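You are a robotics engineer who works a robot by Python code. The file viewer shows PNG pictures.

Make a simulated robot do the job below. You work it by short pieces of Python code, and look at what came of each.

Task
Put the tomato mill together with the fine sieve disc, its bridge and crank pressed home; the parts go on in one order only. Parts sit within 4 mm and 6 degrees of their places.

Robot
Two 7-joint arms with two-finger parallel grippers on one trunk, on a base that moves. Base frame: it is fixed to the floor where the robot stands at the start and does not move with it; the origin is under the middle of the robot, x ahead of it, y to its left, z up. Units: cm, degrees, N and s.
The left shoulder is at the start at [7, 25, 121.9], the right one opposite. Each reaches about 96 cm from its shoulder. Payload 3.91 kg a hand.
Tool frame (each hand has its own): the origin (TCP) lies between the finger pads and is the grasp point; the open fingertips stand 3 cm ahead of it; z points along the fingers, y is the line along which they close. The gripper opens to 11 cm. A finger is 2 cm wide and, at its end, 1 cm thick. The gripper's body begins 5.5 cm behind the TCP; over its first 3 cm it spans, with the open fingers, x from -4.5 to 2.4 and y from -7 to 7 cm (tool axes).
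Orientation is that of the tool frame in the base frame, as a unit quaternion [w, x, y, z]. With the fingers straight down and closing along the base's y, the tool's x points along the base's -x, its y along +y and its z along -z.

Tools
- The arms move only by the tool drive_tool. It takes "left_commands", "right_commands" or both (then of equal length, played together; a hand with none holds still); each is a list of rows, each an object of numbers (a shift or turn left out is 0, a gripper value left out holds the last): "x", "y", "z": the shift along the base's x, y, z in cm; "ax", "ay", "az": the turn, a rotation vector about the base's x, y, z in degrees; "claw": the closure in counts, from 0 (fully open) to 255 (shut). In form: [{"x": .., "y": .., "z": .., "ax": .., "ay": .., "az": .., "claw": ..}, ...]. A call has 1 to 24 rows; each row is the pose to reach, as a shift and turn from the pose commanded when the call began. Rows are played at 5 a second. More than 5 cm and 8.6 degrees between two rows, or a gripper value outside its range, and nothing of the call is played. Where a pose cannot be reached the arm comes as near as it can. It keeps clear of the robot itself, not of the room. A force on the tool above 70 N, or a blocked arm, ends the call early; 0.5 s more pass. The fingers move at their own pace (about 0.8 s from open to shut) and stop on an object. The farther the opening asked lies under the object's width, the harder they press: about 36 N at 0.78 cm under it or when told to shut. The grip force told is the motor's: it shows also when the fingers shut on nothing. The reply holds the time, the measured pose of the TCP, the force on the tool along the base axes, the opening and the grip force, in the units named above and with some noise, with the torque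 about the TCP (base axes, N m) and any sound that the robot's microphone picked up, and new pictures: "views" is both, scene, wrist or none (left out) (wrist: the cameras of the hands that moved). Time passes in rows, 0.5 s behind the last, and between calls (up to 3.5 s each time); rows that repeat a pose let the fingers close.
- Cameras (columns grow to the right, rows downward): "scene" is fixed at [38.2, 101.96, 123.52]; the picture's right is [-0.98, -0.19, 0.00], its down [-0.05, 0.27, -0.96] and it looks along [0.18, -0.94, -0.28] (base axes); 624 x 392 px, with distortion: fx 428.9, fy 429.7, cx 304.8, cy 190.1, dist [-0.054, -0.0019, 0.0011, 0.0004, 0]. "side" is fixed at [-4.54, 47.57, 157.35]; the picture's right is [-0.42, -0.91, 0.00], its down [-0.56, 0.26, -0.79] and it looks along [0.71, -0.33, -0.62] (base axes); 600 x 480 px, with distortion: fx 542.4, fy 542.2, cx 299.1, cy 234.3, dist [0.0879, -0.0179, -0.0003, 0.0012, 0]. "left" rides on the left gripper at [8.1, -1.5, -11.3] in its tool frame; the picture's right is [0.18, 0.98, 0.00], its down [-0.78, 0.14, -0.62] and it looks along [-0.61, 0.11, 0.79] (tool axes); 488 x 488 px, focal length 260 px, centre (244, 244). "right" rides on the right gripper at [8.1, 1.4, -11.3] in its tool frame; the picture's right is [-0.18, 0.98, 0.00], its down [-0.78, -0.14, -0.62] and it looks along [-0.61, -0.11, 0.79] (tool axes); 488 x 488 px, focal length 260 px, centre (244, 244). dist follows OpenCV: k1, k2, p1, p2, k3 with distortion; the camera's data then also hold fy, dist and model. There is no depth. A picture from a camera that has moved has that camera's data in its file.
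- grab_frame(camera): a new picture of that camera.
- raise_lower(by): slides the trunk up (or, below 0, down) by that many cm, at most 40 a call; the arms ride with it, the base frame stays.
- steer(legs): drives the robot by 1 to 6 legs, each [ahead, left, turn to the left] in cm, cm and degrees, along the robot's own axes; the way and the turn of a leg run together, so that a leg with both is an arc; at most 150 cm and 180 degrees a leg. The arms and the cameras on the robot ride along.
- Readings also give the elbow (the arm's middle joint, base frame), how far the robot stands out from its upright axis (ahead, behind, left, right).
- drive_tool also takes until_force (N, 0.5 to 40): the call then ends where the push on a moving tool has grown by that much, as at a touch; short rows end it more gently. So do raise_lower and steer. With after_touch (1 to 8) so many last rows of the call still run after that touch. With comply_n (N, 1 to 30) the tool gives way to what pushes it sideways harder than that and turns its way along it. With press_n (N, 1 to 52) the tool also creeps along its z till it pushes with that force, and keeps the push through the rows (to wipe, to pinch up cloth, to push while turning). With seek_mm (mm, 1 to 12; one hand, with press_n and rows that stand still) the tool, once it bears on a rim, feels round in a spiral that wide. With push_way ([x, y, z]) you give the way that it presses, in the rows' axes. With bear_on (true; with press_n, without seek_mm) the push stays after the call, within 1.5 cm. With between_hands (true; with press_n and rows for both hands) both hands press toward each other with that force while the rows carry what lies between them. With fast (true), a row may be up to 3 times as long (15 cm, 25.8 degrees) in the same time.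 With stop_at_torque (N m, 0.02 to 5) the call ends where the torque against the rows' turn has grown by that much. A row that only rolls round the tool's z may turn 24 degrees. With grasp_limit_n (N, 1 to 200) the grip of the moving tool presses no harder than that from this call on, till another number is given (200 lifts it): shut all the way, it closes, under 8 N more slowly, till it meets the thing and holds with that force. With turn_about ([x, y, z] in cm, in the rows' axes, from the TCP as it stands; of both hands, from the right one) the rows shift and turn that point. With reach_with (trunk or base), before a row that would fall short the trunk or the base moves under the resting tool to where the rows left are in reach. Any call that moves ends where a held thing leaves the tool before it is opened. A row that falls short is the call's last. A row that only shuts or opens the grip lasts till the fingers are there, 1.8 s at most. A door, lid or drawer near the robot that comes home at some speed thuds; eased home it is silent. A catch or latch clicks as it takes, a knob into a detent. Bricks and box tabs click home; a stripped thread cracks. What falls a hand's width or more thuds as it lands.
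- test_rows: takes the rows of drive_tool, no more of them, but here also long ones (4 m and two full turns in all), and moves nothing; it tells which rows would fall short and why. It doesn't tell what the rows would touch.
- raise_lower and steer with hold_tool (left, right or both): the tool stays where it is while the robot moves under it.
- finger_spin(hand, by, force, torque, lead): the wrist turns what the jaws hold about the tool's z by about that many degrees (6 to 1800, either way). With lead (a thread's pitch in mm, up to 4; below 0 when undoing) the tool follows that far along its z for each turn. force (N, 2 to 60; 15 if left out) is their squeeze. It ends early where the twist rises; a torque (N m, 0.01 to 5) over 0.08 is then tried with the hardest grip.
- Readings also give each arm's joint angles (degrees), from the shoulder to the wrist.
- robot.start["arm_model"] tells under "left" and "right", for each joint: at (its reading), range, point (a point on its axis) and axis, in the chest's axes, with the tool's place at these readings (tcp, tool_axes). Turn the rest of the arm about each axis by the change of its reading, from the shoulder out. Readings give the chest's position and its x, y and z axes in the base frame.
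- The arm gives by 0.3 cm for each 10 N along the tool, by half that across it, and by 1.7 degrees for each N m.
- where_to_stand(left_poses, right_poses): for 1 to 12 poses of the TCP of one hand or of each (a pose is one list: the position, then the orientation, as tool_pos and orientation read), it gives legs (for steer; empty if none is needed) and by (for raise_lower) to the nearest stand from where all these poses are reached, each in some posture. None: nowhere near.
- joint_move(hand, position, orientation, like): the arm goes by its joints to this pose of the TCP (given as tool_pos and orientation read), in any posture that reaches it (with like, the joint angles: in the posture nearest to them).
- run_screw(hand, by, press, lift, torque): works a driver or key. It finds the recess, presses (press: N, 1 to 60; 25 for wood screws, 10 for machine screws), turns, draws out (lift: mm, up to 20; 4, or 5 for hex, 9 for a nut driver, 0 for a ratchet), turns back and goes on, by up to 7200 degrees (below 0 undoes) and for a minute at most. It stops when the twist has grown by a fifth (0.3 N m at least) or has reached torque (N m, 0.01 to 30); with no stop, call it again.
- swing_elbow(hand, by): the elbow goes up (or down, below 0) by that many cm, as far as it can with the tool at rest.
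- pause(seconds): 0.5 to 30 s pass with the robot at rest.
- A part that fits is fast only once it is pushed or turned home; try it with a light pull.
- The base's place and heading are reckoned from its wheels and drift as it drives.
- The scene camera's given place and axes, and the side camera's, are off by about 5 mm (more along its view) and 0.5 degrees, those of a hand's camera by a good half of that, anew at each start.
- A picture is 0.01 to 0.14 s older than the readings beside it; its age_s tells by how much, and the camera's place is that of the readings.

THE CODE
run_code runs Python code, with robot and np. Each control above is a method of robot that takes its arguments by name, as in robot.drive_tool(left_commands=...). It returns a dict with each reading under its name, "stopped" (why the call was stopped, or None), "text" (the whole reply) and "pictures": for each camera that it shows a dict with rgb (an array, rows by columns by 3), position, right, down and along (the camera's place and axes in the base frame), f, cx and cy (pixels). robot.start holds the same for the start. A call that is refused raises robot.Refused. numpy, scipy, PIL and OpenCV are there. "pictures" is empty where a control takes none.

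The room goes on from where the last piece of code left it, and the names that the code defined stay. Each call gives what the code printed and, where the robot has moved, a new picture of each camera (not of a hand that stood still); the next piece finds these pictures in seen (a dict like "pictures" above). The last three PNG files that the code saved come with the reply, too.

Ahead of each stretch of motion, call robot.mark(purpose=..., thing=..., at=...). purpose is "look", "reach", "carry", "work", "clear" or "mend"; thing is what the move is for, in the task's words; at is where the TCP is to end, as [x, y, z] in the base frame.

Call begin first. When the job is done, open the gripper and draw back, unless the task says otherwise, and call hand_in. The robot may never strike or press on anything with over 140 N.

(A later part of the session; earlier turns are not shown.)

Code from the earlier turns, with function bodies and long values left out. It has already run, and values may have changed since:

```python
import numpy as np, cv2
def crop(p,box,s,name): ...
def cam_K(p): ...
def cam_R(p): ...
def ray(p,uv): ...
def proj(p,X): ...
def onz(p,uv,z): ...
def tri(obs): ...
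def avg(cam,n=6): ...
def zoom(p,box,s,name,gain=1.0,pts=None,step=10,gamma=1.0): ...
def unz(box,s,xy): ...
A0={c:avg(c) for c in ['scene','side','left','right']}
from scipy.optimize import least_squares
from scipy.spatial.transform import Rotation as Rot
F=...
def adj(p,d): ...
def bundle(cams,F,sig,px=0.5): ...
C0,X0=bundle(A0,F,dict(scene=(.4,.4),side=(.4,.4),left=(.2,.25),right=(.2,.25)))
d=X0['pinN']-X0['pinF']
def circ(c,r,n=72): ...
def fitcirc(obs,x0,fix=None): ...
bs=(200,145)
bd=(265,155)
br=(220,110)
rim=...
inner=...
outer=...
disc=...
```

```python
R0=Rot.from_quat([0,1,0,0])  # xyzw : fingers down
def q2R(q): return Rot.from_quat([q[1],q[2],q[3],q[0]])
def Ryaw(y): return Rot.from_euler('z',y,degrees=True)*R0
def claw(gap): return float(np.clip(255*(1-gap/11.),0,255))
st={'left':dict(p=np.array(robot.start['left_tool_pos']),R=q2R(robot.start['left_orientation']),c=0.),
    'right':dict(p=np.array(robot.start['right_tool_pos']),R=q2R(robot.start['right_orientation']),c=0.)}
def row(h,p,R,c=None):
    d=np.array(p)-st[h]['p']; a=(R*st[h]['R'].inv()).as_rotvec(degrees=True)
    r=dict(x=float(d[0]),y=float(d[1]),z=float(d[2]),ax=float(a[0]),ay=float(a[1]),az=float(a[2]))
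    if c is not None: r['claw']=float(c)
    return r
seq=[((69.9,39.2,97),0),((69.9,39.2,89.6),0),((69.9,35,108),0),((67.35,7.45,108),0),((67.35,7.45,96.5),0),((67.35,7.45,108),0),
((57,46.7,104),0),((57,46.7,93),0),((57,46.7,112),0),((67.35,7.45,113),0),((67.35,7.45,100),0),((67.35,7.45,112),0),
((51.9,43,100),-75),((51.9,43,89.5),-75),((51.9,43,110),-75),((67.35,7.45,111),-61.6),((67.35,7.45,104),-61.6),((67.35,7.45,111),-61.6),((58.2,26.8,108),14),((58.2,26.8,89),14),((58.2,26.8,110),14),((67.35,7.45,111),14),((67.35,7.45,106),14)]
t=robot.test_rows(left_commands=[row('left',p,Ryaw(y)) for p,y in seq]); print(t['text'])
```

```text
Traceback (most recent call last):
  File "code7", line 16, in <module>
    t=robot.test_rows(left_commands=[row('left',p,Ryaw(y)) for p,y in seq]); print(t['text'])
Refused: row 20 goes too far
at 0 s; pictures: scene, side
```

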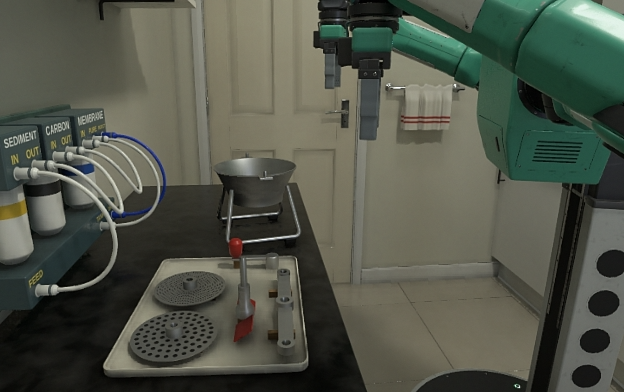

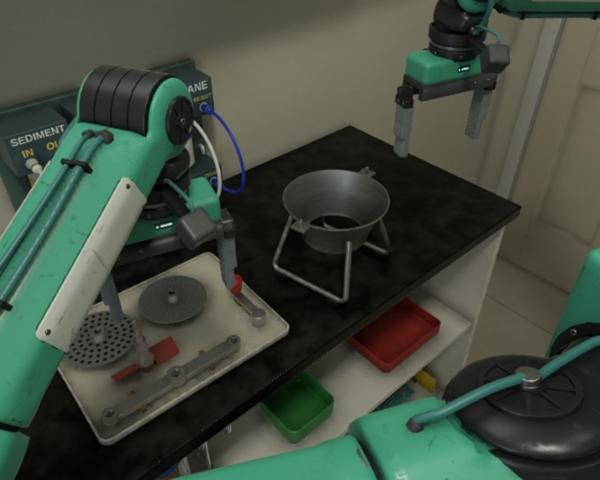

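```python
for s in (seq[:6],seq[:12],seq[:18],seq[12:]):
    t=robot.test_rows(left_commands=[row('left',p,Ryaw(y)) for p,y in s]); print(t['text']);print()
print('blue conn',tri([(C0['scene'],(105,136)),(C0['side'],(206,109))]))
print('blue conn low',tri([(C0['scene'],(114,215)),(C0['side'],(214,184))]))
for uv in [(164,182)]:
    for w in [(243,170),(240,150),(243,180)]:
        print(tri([(C0['scene'],uv),(C0['side'],w)]))
print('sed',tri([(C0['scene'],(22,174)),(C0['side'],(33,165))]))
```

```text
every row is in reach

every row is in reach

every row is in reach

every row is in reach

blue conn (array([ 95.26730983,  22.46022367, 109.5023777 ]), [array([0.4, 0.5]), array([-0.3, -0.7])])
blue conn low (array([95.10880524, 22.75457688, 91.99943753]), [array([0.7, 0.8]), array([-0.3, -1. ])])
(array([84.78897864, 18.96101942, 99.63684057]), [array([-1.3, -1.7]), array([0.7, 2.1])])
(array([ 86.1473116 ,  18.42081066, 101.15193962]), [array([-6.3, -9.3]), array([ 3.4, 11.8])])
(array([83.80373048, 19.68552542, 99.0988523 ]), [array([1.4, 1.8]), array([-0.8, -2.4])])
sed (array([ 85.39490235,  54.84941617, 109.7845761 ]), [array([-0.3, -0.3]), array([0.2, 0.3])])
at 0 s; pictures: scene, side
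```

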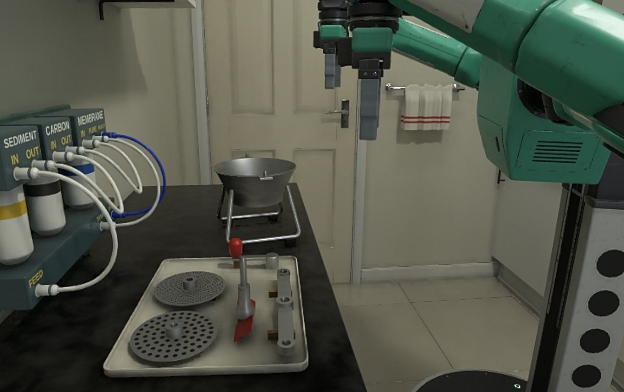

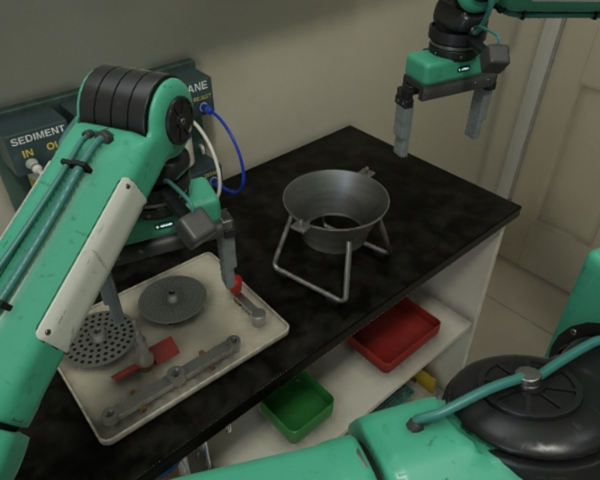

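```python
from scipy.spatial.transform import Slerp
def chaikin(P,rad):
    P=[np.array(p,float) for p in P]; out=[P[0]]
    for i in range(1,len(P)-1):
        a,b,c=P[i-1],P[i],P[i+1]
        la=np.linalg.norm(a-b);lc=np.linalg.norm(c-b)
        ra=min(rad,la*(1 if i==1 else .5)); rc=min(rad,lc*(1 if i==len(P)-2 else .5))
        s=b+(a-b)/la*ra; e=b+(c-b)/lc*rc
        for t in np.linspace(0,1,15): out.append((1-t)**2*s+2*t*(1-t)*b+t*t*e)
    out.append(P[-1]); return np.array(out)
def plan(h,wps,R=None,c=None,vmax=3.6,rad=5,turn=(0,1),cl=(0,0.8),nmin=2,amax=7.5):
    P=chaikin([st[h]['p']]+list(wps),rad); L=np.r_[0,np.cumsum(np.linalg.norm(np.diff(P,axis=0),axis=1)+1e-9)]
    R=st[h]['R'] if R is None else R
    sl=Slerp([0,1],Rot.concatenate([st[h]['R'],R]))
    for n in range(nmin,25):
        k=min(3,n/2); tt=np.arange(n)+.5; w=np.minimum(1,np.minimum(tt,n-tt)/k); s=np.cumsum(w)/w.sum()
        u=np.clip((s-turn[0])/(turn[1]-turn[0]),0,1)
        ang=np.degrees((R*st[h]['R'].inv()).magnitude())
        if np.diff(np.r_[0,s]).max()*L[-1]<=vmax and np.diff(np.r_[0,u]).max()*ang<=amax: break
    ps=np.c_[[np.interp(s*L[-1],L,P[:,i]) for i in range(3)]].T
    cs=[None]*n if c is None else st[h]['c']+(c-st[h]['c'])*np.clip((s-cl[0])/(cl[1]-cl[0]),0,1)
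    return [(ps[i],sl(u[i]),cs[i]) for i in range(n)]
last={}
def show(r,h='left'):
    R=q2R(r[h+'_orientation']); e=(R*R0.inv()).as_euler('zyx',degrees=True)
    print('t',r['clock'],'stop',r['stopped'],'pos',r[h+'_tool_pos'],'ypr',np.round(e,2),'F',r[h+'_force'],'M',r[h+'_moment'],'gap',r[h+'_finger_gap'],r[h+'_finger_force'])
def play(h,pl,**kw):
    global last
    rows=[row(h,*x) for x in pl]
    r=robot.drive_tool(**{h+'_commands':rows},**kw); last=r
    for x in pl:
        if x[2] is not None: st[h]['c']=x[2]
    if r['stopped'] or 'press_n' in kw or 'comply_n' in kw:
        st[h]['p']=np.array(r[h+'_tool_pos']); st[h]['R']=q2R(r[h+'_orientation'])
    else:
        st[h]['p']=np.array(pl[-1][0]); st[h]['R']=pl[-1][1]
    show(r,h); return r
robot.mark(purpose='reach',thing='fine sieve disc',at=[69.93,39.16,89.6])
pl=plan('left',[(69.93,39.16,103),(69.93,39.16,95)],Ryaw(0),claw(5.0),rad=8)
print(len(pl))
r=play('left',pl); print(r['text'])
```

```text
15
t 4.0 stop None pos [69.73, 39.06, 95.34] ypr [ 0.    0.   -0.11] F [0.6, -0.3, 0.2] M [0.0, -0.03, -0.01] gap 5.09 0.1
clock: 4.0
left_tool_pos: [69.73, 39.06, 95.34]
left_orientation: [0.0, 0.0, 1.0, -0.001]
left_force: [0.6, -0.3, 0.2]
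left_moment: [0.0, -0.03, -0.01]
left_finger_gap: 5.09
left_finger_force: 0.1
left_joint angles: [70.1, 45.6, -66.9, 73.1, 74.2, -93.7, 24.2]
left_elbow: [34.86, 52.3, 112.56]
right_tool_pos: [50.15, 1.21, 122.33]
right_orientation: [0.0, 0.001, 1.0, -0.001]
right_force: [1.6, 0.2, 0.2]
right_moment: [0.02, 0.01, 0.02]
right_finger_gap: 10.99
right_finger_force: 0.0
right_joint angles: [112.1, 17.4, -86.8, 98.0, -67.8, 96.5, -97.6]
right_elbow: [42.86, -35.26, 136.63]
left joints allow a turn about the tool's z of: [190.0, -150.0]
trunk travel left (down, up): [-65.4, 28.6]
robot x, y, heading: [0.11, 0.09, 0.0]
stands out: [75.0, 29.0, 60.4, 41.1]
chest position: [0.62, 0.09, 121.93]
chest axes: [[1.0, 0.0, -0.0044], [0.0, 1.0, -0.0012], [0.0044, 0.0012, 1.0]]
at 4 s; pictures: scene, left, side
```

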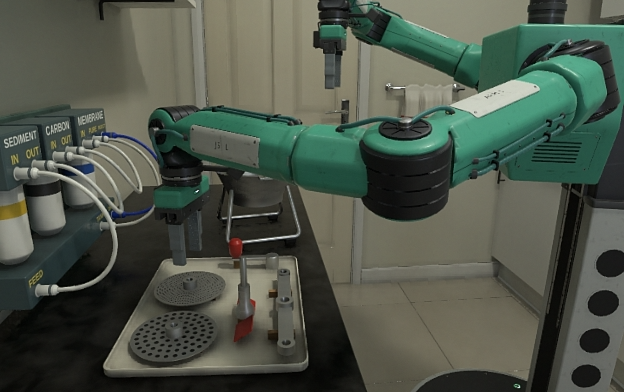

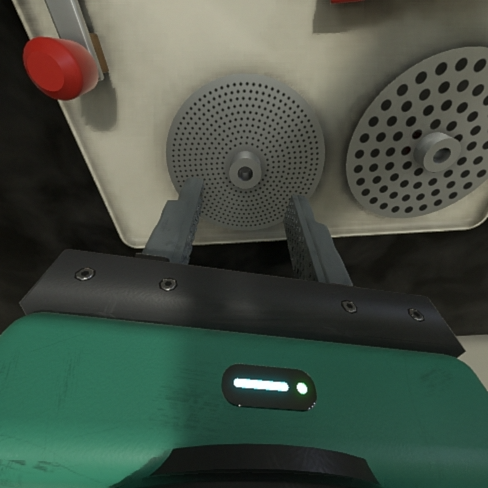

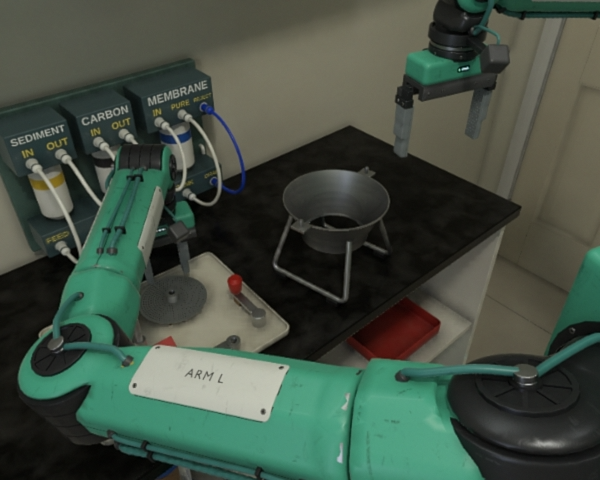

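```python
A1={c:avg(c,4) for c in ['scene','side','left']}
p=A1['left']; print({k:v for k,v in p.items() if k!='rgb'}); print(seen['left']['position'])
rr=robot.grab_frame(camera='left'); print(rr.keys())
zoom(p,(150,60,340,260),6,'a.png',1.3,pts=np.r_[proj(p,circ([69.93,39.16,87.8],1.1,24)),proj(p,circ([69.93,39.16,86.3],6.12,48))])
zoom(A1['scene'],(150,200,230,310),9,'b.png',1.6)
zoom(A1['side'],(125,225,225,330),9,'c.png',1.6)
```

```text
{'position': array([ 61.8 ,  37.48, 106.59]), 'right': array([-0.1793,  0.9838, -0.0015]), 'down': array([0.776 , 0.1424, 0.6145]), 'along': array([ 0.6048,  0.109 , -0.7889]), 'f': 260.5, 'cx': 244.0, 'cy': 244.0, 'age_s': 0.047}
[ 61.8   37.48 106.59]
dict_keys(['stopped', 'text', 'taken', 'pictures'])
at 4 s; pictures: a.png, b.png, c.png
```

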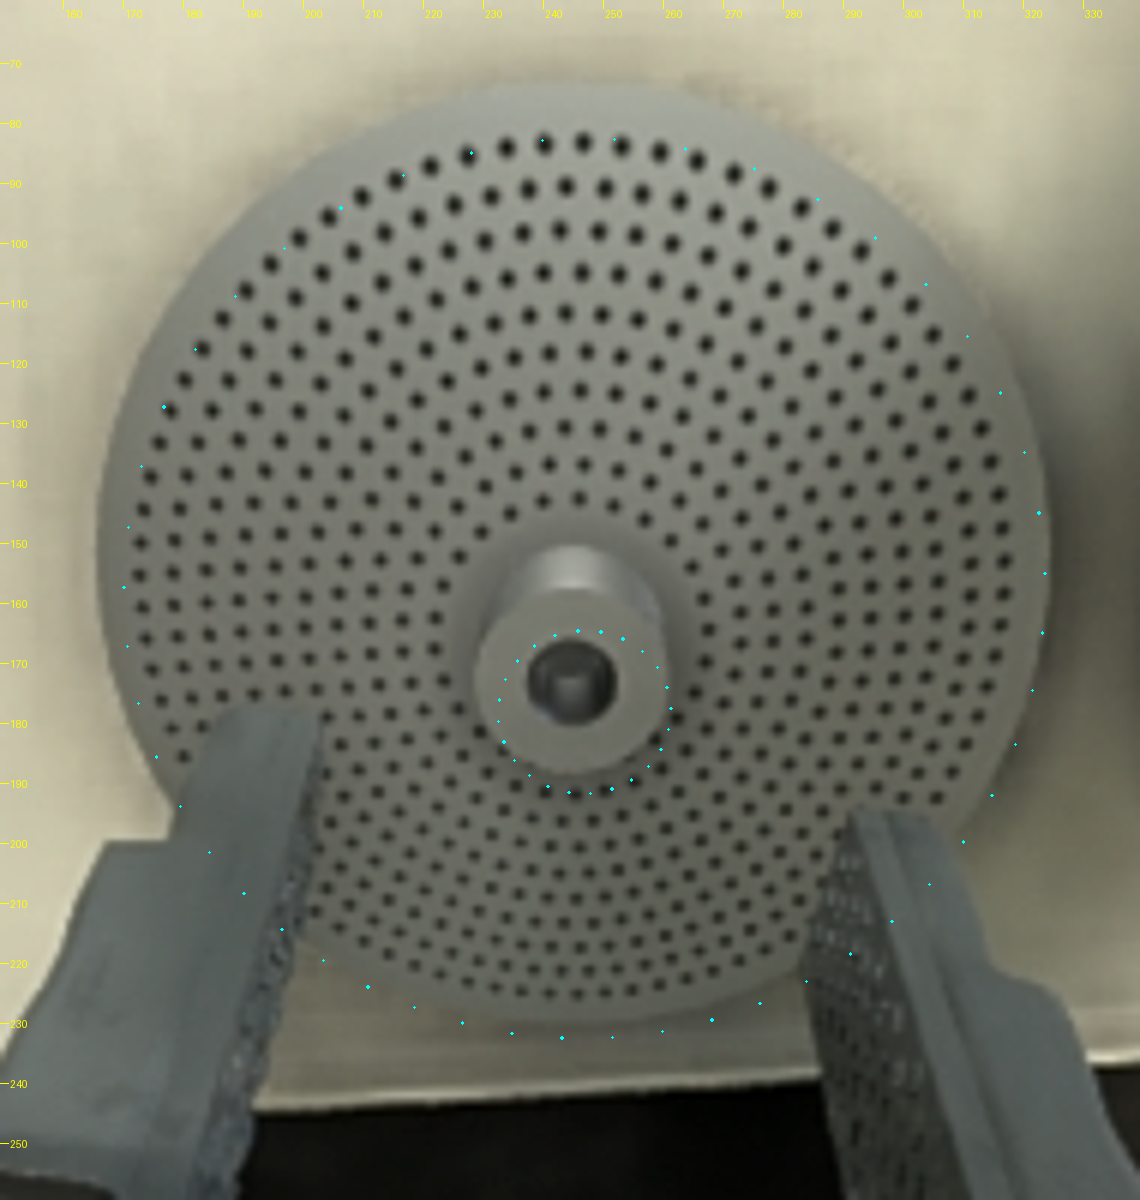

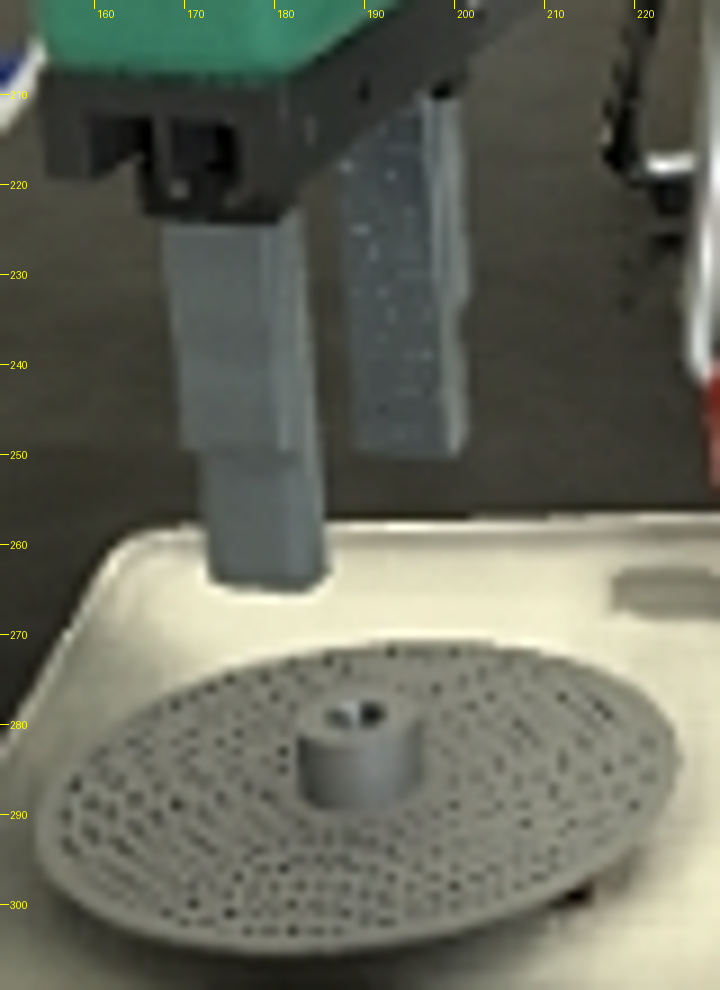

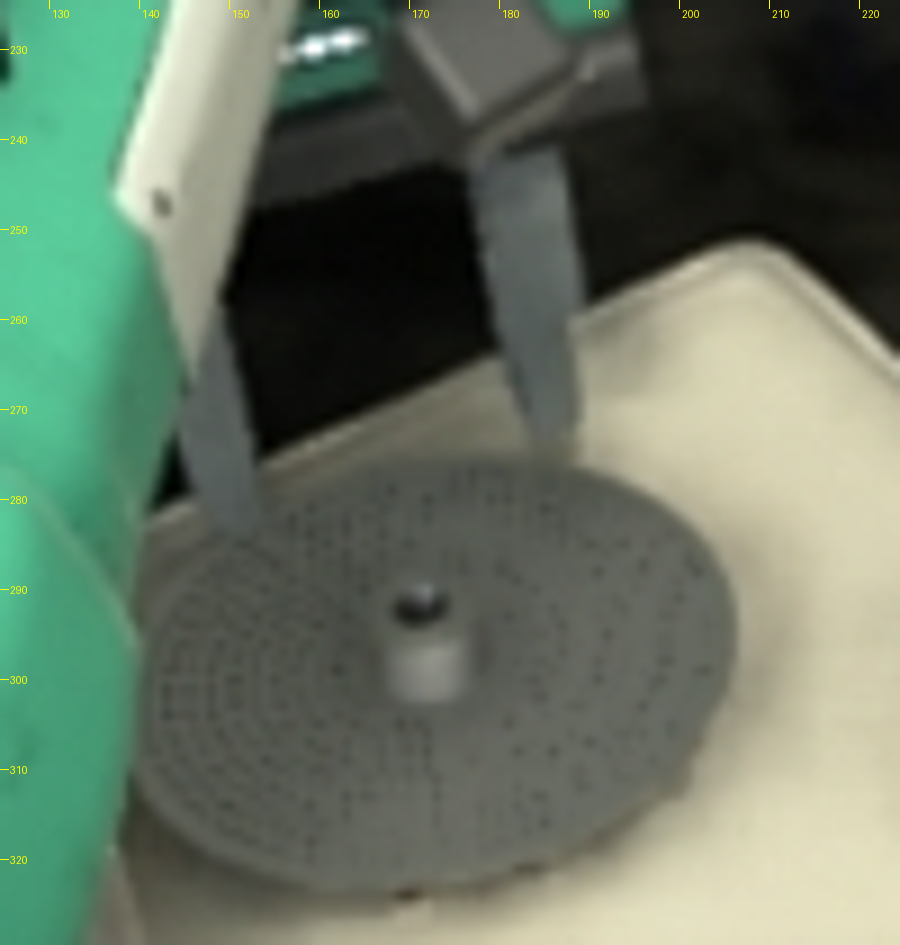

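```python
zoom(A1['left'],(340,40,488,230),6,'a.png',1.3)
zoom(A1['left'],(60,160,440,335),3,'b.png',1.6)
zoom(A0['left'],(60,160,440,335),3,'c.png',1.6)
```

```text
at 4 s; pictures: a.png, b.png, c.png
```

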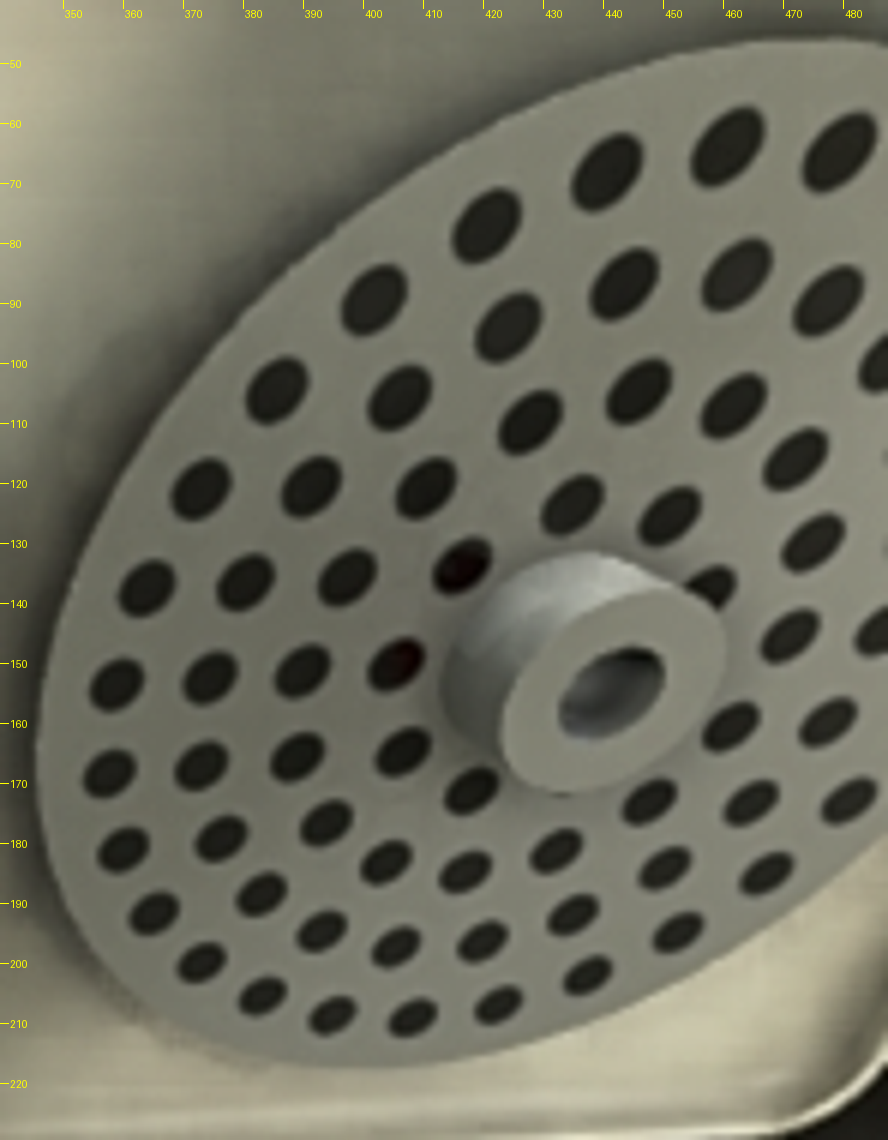

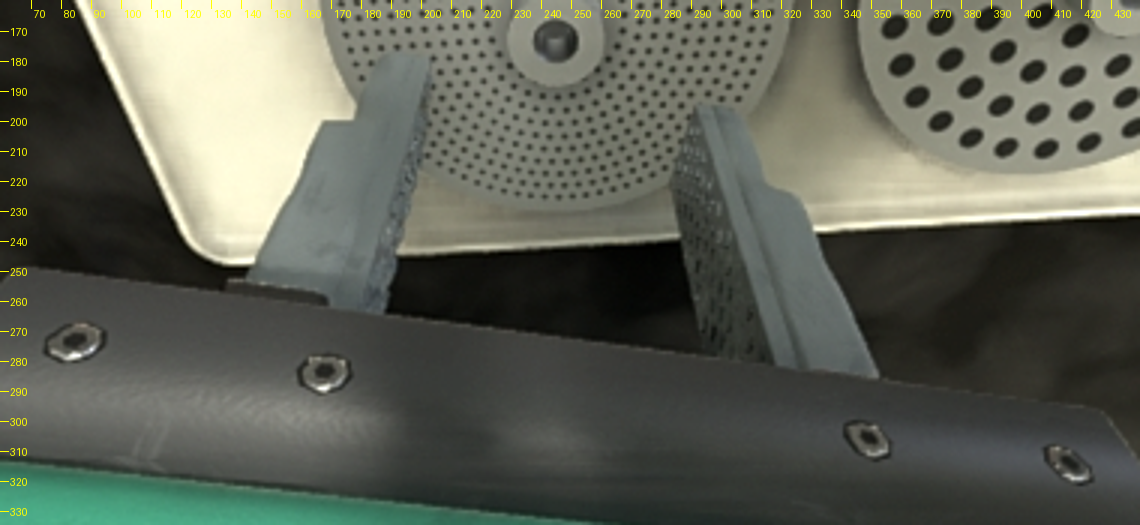

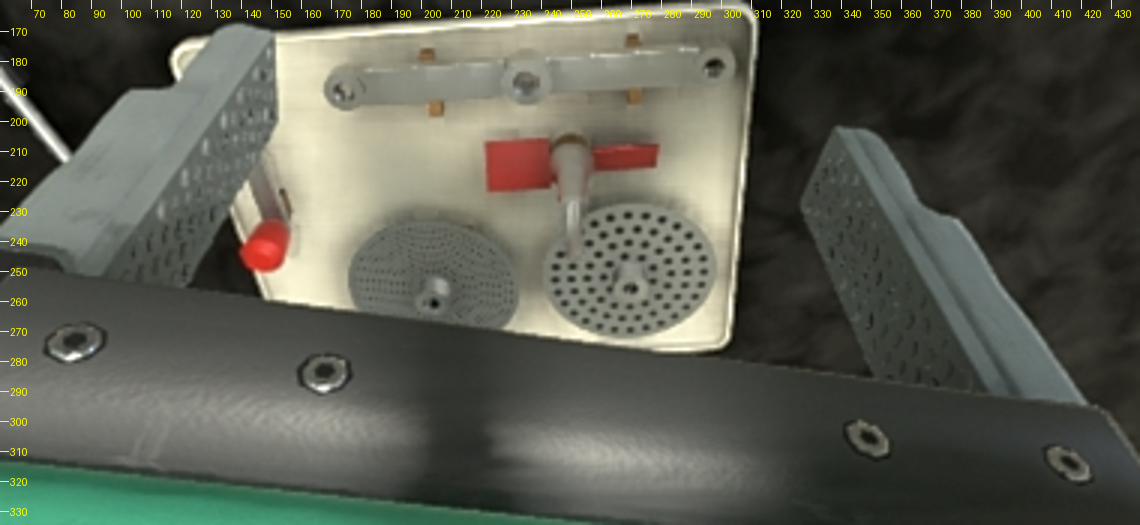

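```python
MOUNT={'left':np.array([8.1,-1.45,-11.3]),'right':np.array([8.1,1.45,-11.3])}
def orth(M):
    u,s,v=np.linalg.svd(M); return u@v
# camera axes in tool frame (rows)
CT={h:orth(cam_R(A0[h])@q2R(robot.start[h+'_orientation']).as_matrix()) for h in ('left','right')}
print(CT)
def handpose(p,h='left'):
    Rt=orth(cam_R(p).T@CT[h]); return np.array(p['position'])-Rt@MOUNT[h],Rt
def T(hp,X): return np.atleast_2d(X)@hp[1].T+hp[0]
def fing(g):
    return np.array([[x,s*y,3] for s in(-1,1) for x in(-1,1) for y in (g/2,g/2+1)])
hp0=handpose(A0['left']);hp1=handpose(A1['left']);hr=handpose(A0['right'],'right');print(hp0[0],hp1[0],hr[0])
def withimg(c,p): q=dict(c);q['rgb']=p['rgb'];return q
zoom(A0['scene'],(305,40,400,150),9,'a.png',1.5,pts=np.r_[proj(C0['scene'],T(hp0,fing(11))),proj(C0['scene'],T(hr,fing(11)))])
zoom(A0['side'],(95,230,250,335),7,'b.png',1.5,pts=proj(C0['side'],T(hp0,fing(11))))
zoom(A1['scene'],(150,200,230,310),9,'c.png',1.6,pts=proj(C0['scene'],T(hp1,fing(5.09))))
```

```text
{'left': array([[ 1.78924395e-01,  9.83862817e-01,  1.32798438e-04],
       [-7.75852289e-01,  1.41178789e-01, -6.14916072e-01],
       [-6.05011807e-01,  1.09920454e-01,  7.88592548e-01]]), 'right': array([[-0.17808275,  0.98401426, -0.00157227],
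       [-0.77643999, -0.14149805, -0.61410035],
       [-0.60450597, -0.10813991,  0.78922639]])}
[ 39.88  42.26 117.91] [69.89649128 38.91666324 95.28578275] [ 50.11706121   1.17120588 122.20293879]
at 4 s; pictures: a.png, b.png, c.png
```

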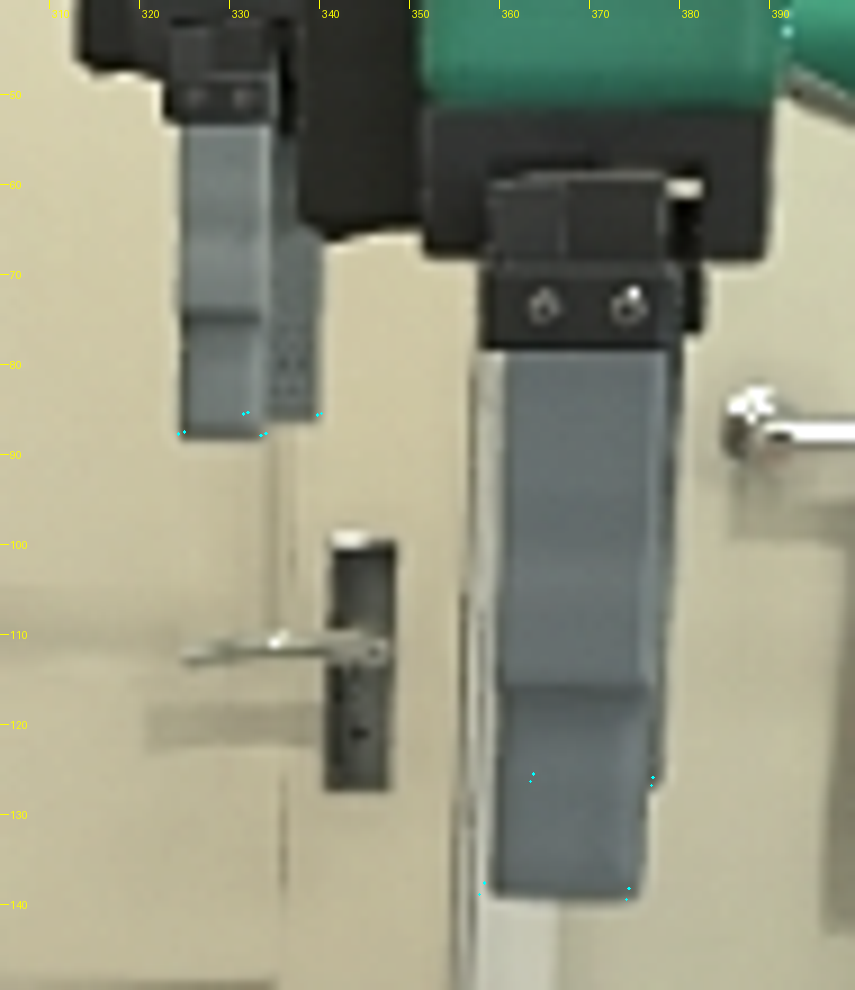

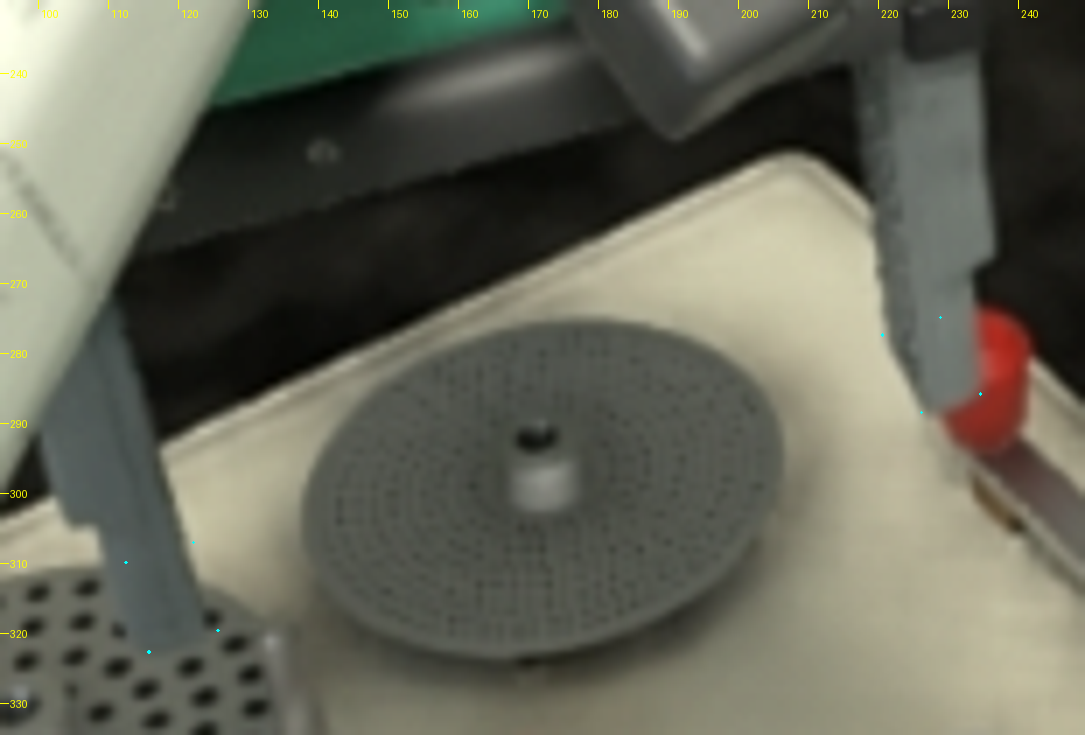

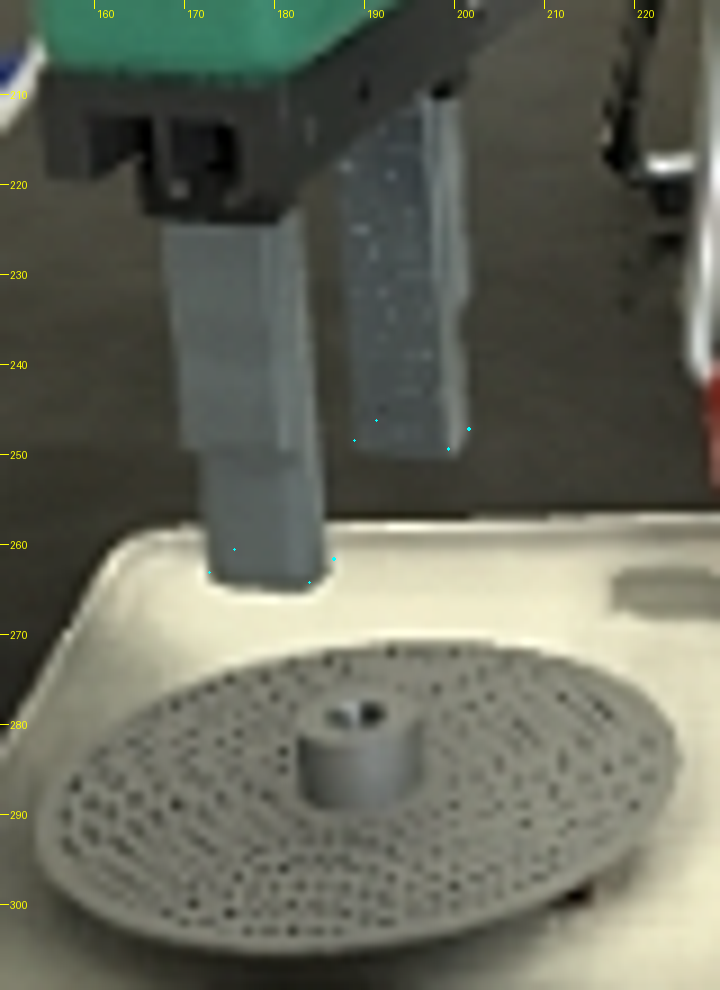

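```python
FR={'scene':('scene',A0['scene']),'side':('side',A0['side']),'right':('right',A0['right']),'left':('left',A0['left']),'l1':('left',A1['left'])}
F['fine']['l1']=unz((150,60),6,(572,683)); F['coarse']['l1']=unz((340,40),6,(611,693))
F['knob']['l1']=(41,67)
del F['knob']['l1']
def adjc(p,d):
    Rc=orth(cam_R(p)); q=dict(p); q['position']=np.array(p['position'])+Rc.T@d[:3]
    Rn=Rot.from_rotvec(np.radians(d[3:6])).as_matrix()@Rc
    q['right'],q['down'],q['along']=Rn; return q
# hand-fixed observations: (frame, handpose, gap, (sx, sy, outer), uv, sigma)
H=[('l1',hp1,5.09,(1,1,0),(291.2,194.8),1),('l1',hp1,5.09,(-1,1,0),(282.8,220.3),1),('l1',hp1,5.09,(1,-1,0),(203,179.3),1.5),
('left',hp0,11,(1,1,0),(338.8,202.2),1),('left',hp0,11,(-1,1,0),(326.5,228.5),1),('left',hp0,11,(1,-1,0),(150.8,171.5),1.5),('left',hp0,11,(-1,-1,0),(152.2,200.5),1),
('scene',hp0,11,(1,1,1),unz((305,40),9,(638,899)),.6),('scene',hp0,11,(-1,1,1),unz((305,40),9,(489,895)),.6),
('scene',hr,11,(1,1,1),unz((305,40),9,(263,440)),.6),('scene',hr,11,(-1,1,1),unz((305,40),9,(180,438)),.6),
('scene',hp1,5.09,(1,1,1),unz((150,200),9,(305,592)),.6),('scene',hp1,5.09,(-1,1,1),unz((150,200),9,(208,583)),.6),
('scene',hp1,5.09,(1,-1,0),unz((150,200),9,(449,459)),.6),('scene',hp1,5.09,(-1,-1,0),unz((150,200),9,(356,450)),.6),
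('side',hp0,11,(1,-1,0),unz((95,230),7,(925,412)),1.),('side',hp0,11,(1,1,1),unz((95,230),7,(143,655)),1.5),
]
SIG=dict(scene=([.35,.35,.6],.4),side=([.35,.35,.6],.4),left=([.2,.2,.35],.25),right=([.2,.2,.35],.25))
D={k:np.zeros(6) for k in SIG}; XW={}
def cal(p,c): return adjc(p,D[c])
def bundle2(verbose=True):
    global D,XW,FG
    cn=list(SIG); fn=list(F); mv=[k for k in FR if FR[k][0] in('left','right')]
    Xi=[XW[f] if f in XW else tri([(cal(FR[c][1],FR[c][0]),uv) for c,uv in F[f].items()])[0] for f in fn]
    def unpack(x):
        d={c:x[6*i:6*i+6] for i,c in enumerate(cn)}; g=x[24:27]; e=x[27:27+6*len(mv)].reshape(-1,6); X=x[27+6*len(mv):].reshape(-1,3)
        cs={k:adjc(p,d[c]+(e[mv.index(k)] if k in mv else 0)) for k,(c,p) in FR.items()}
        return d,g,e,X,cs
    def hpt(hp,gap,s,g): return T(hp,[s[0]*(1+g[0]),s[1]*(gap/2+g[1]+s[2]*.9),3+g[2]])
    def res(x):
        d,g,e,X,cs=unpack(x); r=list(g/np.array([.1,.2,.15]))+list((e/np.array([.04]*3+[.06]*3)).ravel())
        for c in cn: r+=list(d[c][:3]/SIG[c][0])+list(d[c][3:]/SIG[c][1])
        for j,f in enumerate(fn):
            for c,uv in F[f].items(): r+=list((proj(cs[c],X[j])[0]-uv)/.35)
        for k,hp,gap,s,uv,sg in H: r+=list((proj(cs[k],hpt(hp,gap,s,g))[0]-uv)/sg)
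        return np.array(r)
    s=least_squares(res,np.r_[np.ravel([D[c] for c in cn]),np.zeros(3+6*len(mv)),np.ravel(Xi)],loss='soft_l1',max_nfev=30)
    d,g,e,X,cs=unpack(s.x); D=d; XW=dict(zip(fn,X)); FG=g
    for c in cn: print(c,np.round(d[c],2))
    print('finger',g.round(2))
    if verbose:
        for f in fn: print(f,np.round(XW[f],2),{c:np.round(proj(cs[c],XW[f])[0]-uv,1).tolist() for c,uv in F[f].items()})
        print([(k,np.round(proj(cs[k],hpt(hp,gap,s_,g))[0]-uv,1).tolist()) for k,hp,gap,s_,uv,sg in H])
    return cs
cs=bundle2()
disc=[(cs['scene'],disc[0][1]),(cs['side'],disc[1][1]),(cs['left'],disc[2][1]),(cs['right'],disc[3][1]),(cs['l1'],[unz((150,60),6,q) for q in [(96,555),(1052,550),(575,1022),(575,80),(200,265),(960,270),(400,990),(750,988)]])]
print(fitcirc(disc,[69.9,39.1,86,6.4]))
print(fitcirc([(cs['l1'],[unz((150,60),6,q) for q in [(474,682),(670,680),(572,773),(575,588)]])],list(XW['fine'])+[1.2],{2:XW['fine'][2]}))
print(fitcirc([(cs['l1'],[unz((150,60),6,q) for q in [(575,544)]]),(cs['scene'],[unz((150,200),9,(355,810))])],list(XW['fine'])+[1.2],{0:XW['fine'][0],1:XW['fine'][1],3:1.25}))
```

```text
scene [ 0.61  0.22  0.57 -0.41 -0.35  0.17]
side [-0.09  0.01  0.08 -0.01 -0.05 -0.08]
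left [-0.08  0.2   0.41  0.3   0.01  0.1 ]
right [-0.15 -0.03  0.01  0.08  0.13 -0.12]
finger [-0.03  0.11  0.03]
fine [69.97 38.91 87.88] {'scene': [-0.0, 0.1], 'side': [0.3, -0.2], 'right': [0.1, 0.1], 'left': [0.1, -0.2], 'l1': [0.0, -0.0]}
coarse [66.07 52.35 87.95] {'scene': [-0.0, -0.1], 'side': [-0.0, 0.3], 'left': [-0.1, 0.0], 'l1': [-0.0, 0.0]}
bR [54.61 32.5  87.88] {'scene': [0.1, -0.2], 'side': [-0.1, 0.3], 'right': [-0.0, 0.2], 'left': [-0.0, 0.0]}
bC [51.98 42.78 88.3 ] {'scene': [-0.2, -0.1], 'side': [0.1, 0.2], 'left': [0.1, 0.0]}
bL [49.3  53.08 87.88] {'scene': [0.0, -0.1], 'side': [-0.1, 0.2], 'left': [-0.1, 0.1]}
chub [58.29 26.61 88.11] {'scene': [0.1, -0.1], 'side': [-0.2, 0.1], 'right': [-0.1, 0.1]}
knob [65.06 28.35 91.5 ] {'scene': [-0.1, 0.2], 'right': [0.0, -0.5], 'left': [-0.3, 0.8]}
spin [57.16 46.47 96.54] {'scene': [0.4, 1.1], 'side': [0.2, -0.9], 'left': [0.3, 0.3]}
pinN [ 62.31  16.66 102.47] {'scene': [0.0, 0.0], 'side': [0.0, -0.0]}
pinF [ 72.37  -2.05 102.44] {'scene': [0.0, -0.0], 'side': [0.0, 0.3], 'right': [0.0, 0.2]}
bl1 [57.21 52.   86.1 ] {'scene': [-0.1, -0.1], 'side': [0.0, 0.1], 'left': [-0.0, -0.0]}
bl2 [54.65 51.3  87.83] {'scene': [0.1, 0.2], 'side': [-0.2, -0.7], 'left': [-0.1, -0.2]}
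bl3 [57.37 41.   86.17] {'scene': [-0.0, 0.0], 'side': [0.1, -0.1], 'left': [0.1, -0.2]}
bl4 [60.19 41.57 87.47] {'side': [0.0, 0.1], 'left': [0.1, -0.1]}
lugF1 [ 71.85  -3.84 101.15] {'side': [-0.2, -0.2], 'right': [-0.1, -0.2]}
lugN1 [ 60.49  17.01 101.35] {'side': [0.1, -0.1], 'scene': [-0.1, 0.1], 'right': [0.0, -0.0]}
[('l1', [0.3, -0.6]), ('l1', [-0.1, 0.7]), ('l1', [-0.1, -0.1]), ('left', [-0.6, 0.1]), ('left', [-0.1, -0.5]), ('left', [0.1, -1.0]), ('left', [-0.1, 0.1]), ('scene', [-0.3, 0.1]), ('scene', [0.2, -0.0]), ('scene', [-0.1, -0.2]), ('scene', [0.1, -0.1]), ('scene', [0.0, 0.1]), ('scene', [-0.1, -0.0]), ('scene', [-0.2, -0.3]), ('scene', [-0.1, -0.3]), ('side', [-0.4, 0.4]), ('side', [-0.7, 0.3])]
(array([69.95074578, 38.9434556 , 86.45276559,  6.14754014]), array([-0.2,  0.4,  0.1,  0.2,  0. , -0.5, -0.2, -0. ,  0.1,  0.3,  0.6,
       -0.6, -0.3, -0. , -0.1, -1.6, -0.1, -0.7,  0.2, -0.4,  0.4, -0.1,
        0.5,  0.1,  0. ,  0.1, -0.3,  0.3,  0.1, -0.1]))
(array([69.97988161, 38.91458254, 87.8750024 ,  1.21156143]), array([ 0.1,  0.1, -0.1, -0.1,  0. ]))
(array([69.96553992, 38.91370758, 86.48955678,  1.25002696]), array([ 0., -0., -0., -0.,  0.]))
at 4 s; pictures: none, as the robot has not moved
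```

```python
def vpose(h='left'):
    return handpose(robot.grab_frame(camera=h)['pictures'][h],h)
def vshow(h='left'):
    hp=vpose(h); print('V',hp[0].round(2),(Rot.from_matrix(hp[1])*R0.inv()).as_euler('zyx',degrees=True).round(2),'cmd',st[h]['p'].round(2)); return hp
st['left']['p']=hp1[0].copy()
pl=plan('left',[(69.97,38.92,89.72)],Ryaw(0),claw(4.0),vmax=1.8)
pl+=[(pl[-1][0],pl[-1][1],claw(4.0)),(pl[-1][0],pl[-1][1],255)]
r=play('left',pl); hg=vshow()
```

```text
t 6.0 stop None pos [69.89, 38.99, 89.67] ypr [ 0.12  0.23 -0.23] F [-0.9, 0.2, 1.2] M [-0.02, -0.03, -0.02] gap 2.27 35.8
V [69.9  38.98 89.64] [-0.06  0.14 -0.23] cmd [69.97 38.92 89.72]
at 6 s; pictures: scene, left, side
```

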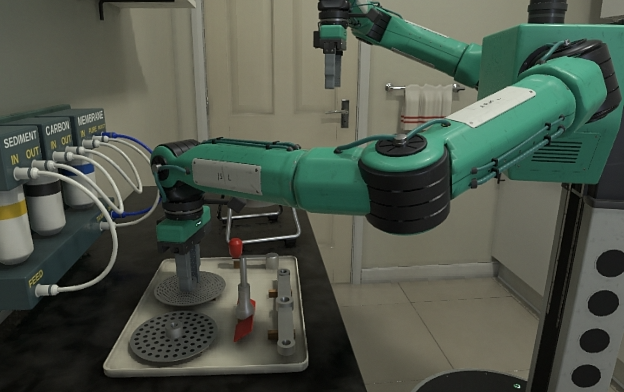

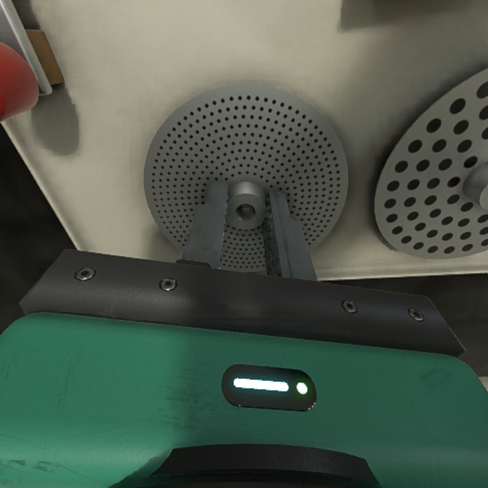

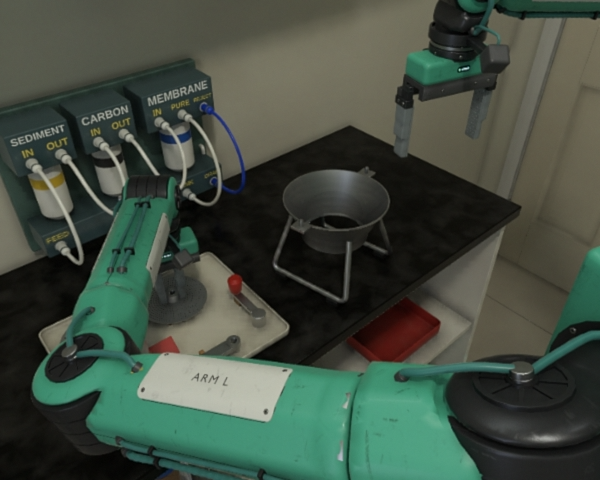

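```python
G1=avg('left',3)
robot.mark(purpose='carry',thing='fine sieve disc',at=[67.35,7.3,96.5])
pl=plan('left',[(69.97,38.9,108.8),(67.35,7.3,108.8),(67.35,7.3,103.0)],Ryaw(-35),vmax=3.6,rad=11,turn=(0.15,0.9))
for x in pl: print(x[0].round(1),end=' ')
print()
r=play('left',pl); vshow()
```

```text
[70.  38.9 90.3] [70.  38.9 92.1] [70.  38.9 95. ] [70.  38.9 98.6] [ 69.9  38.4 102.1] [ 69.8  36.9 105.2] [ 69.6  34.2 107.5] [ 69.3  30.9 108.6] [ 69.   27.3 108.8] [ 68.7  23.8 108.8] [ 68.4  20.3 108.8] [ 68.1  16.8 108.8] [ 67.8  13.3 108.4] [ 67.6   9.9 107.3] [ 67.4   7.8 105.3] [ 67.4   7.3 103.6] [ 67.4   7.3 103. ] 
t 9.2 stop stopped in row 14 (left hand): the held thing left the tool; the commanded pose is now the measured one pos [67.6, 10.72, 107.48] ypr [-33.72   0.19   0.18] F [0.2, 0.2, -0.2] M [0.0, -0.03, -0.01] gap 0.0 27.9
V [ 67.62  10.72 107.53] [-33.79   0.21   0.1 ] cmd [ 67.6   10.72 107.48]
at 9 s; pictures: scene, left, side
```

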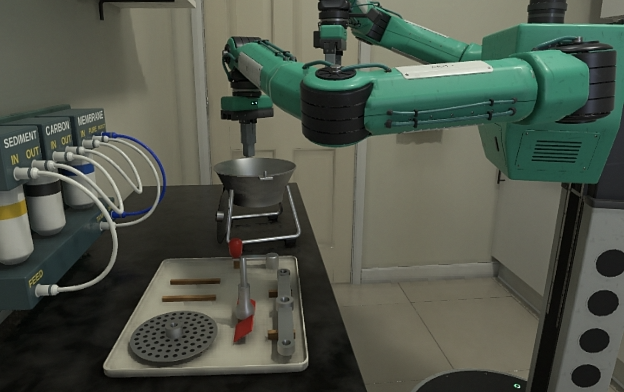

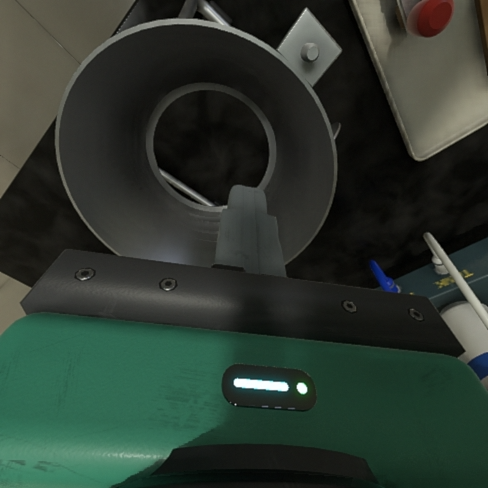

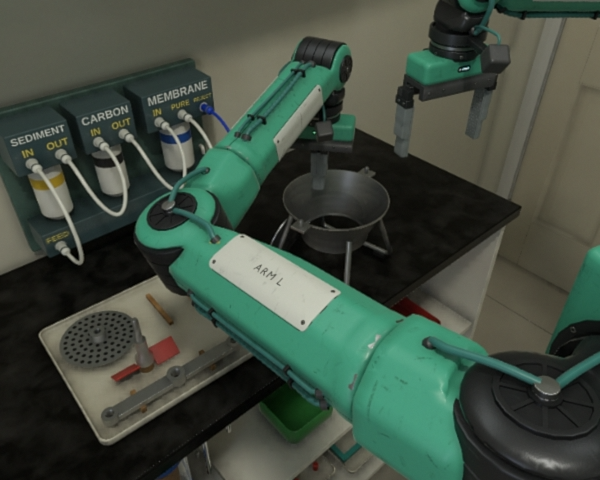

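```python
print(r['text'])
A2={c:avg(c,4) for c in ['scene','side','left','right']}
zoom(A2['scene'],(170,130,320,270),7,'a.png',1.6,gamma=.8)
zoom(A2['right'],(0,0,488,488),2,'b.png',1.3,step=50,gamma=.8)
zoom(A2['left'],(0,0,488,330),2,'c.png',1.6,step=50,gamma=.7)
```

```text
clock: 9.2
left_tool_pos: [67.6, 10.72, 107.48]
left_orientation: [-0.002, 0.29, 0.957, 0.001]
left_force: [0.2, 0.2, -0.2]
left_moment: [0.0, -0.03, -0.01]
left_finger_gap: 0.0
left_finger_force: 27.9
left_joint angles: [83.5, 22.8, -72.3, 79.1, 81.0, -103.8, 20.5]
left_elbow: [44.28, 38.44, 118.38]
right_tool_pos: [50.25, 1.07, 122.27]
right_orientation: [0.0, 0.001, 1.0, 0.0]
right_force: [0.3, 0.2, -0.5]
right_moment: [0.02, 0.02, 0.0]
right_finger_gap: 10.99
right_finger_force: 0.1
right_joint angles: [112.1, 17.4, -86.9, 98.1, -67.8, 96.4, -97.5]
right_elbow: [42.86, -35.26, 136.63]
left joints allow a turn about the tool's z of: [190.0, -150.0]
trunk travel left (down, up): [-65.5, 28.5]
robot x, y, heading: [0.11, 0.09, 0.0]
stands out: [73.1, 29.0, 47.0, 41.3]
chest position: [0.55, -0.11, 121.99]
chest axes: [[1.0, 0.0002, -0.0048], [-0.0002, 1.0, 0.0004], [0.0048, -0.0004, 1.0]]
heard: thud
stopped in row 14 (left hand): the held thing left the tool; the commanded pose is now the measured one
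at 10 s; pictures: a.png, b.png, c.png
```

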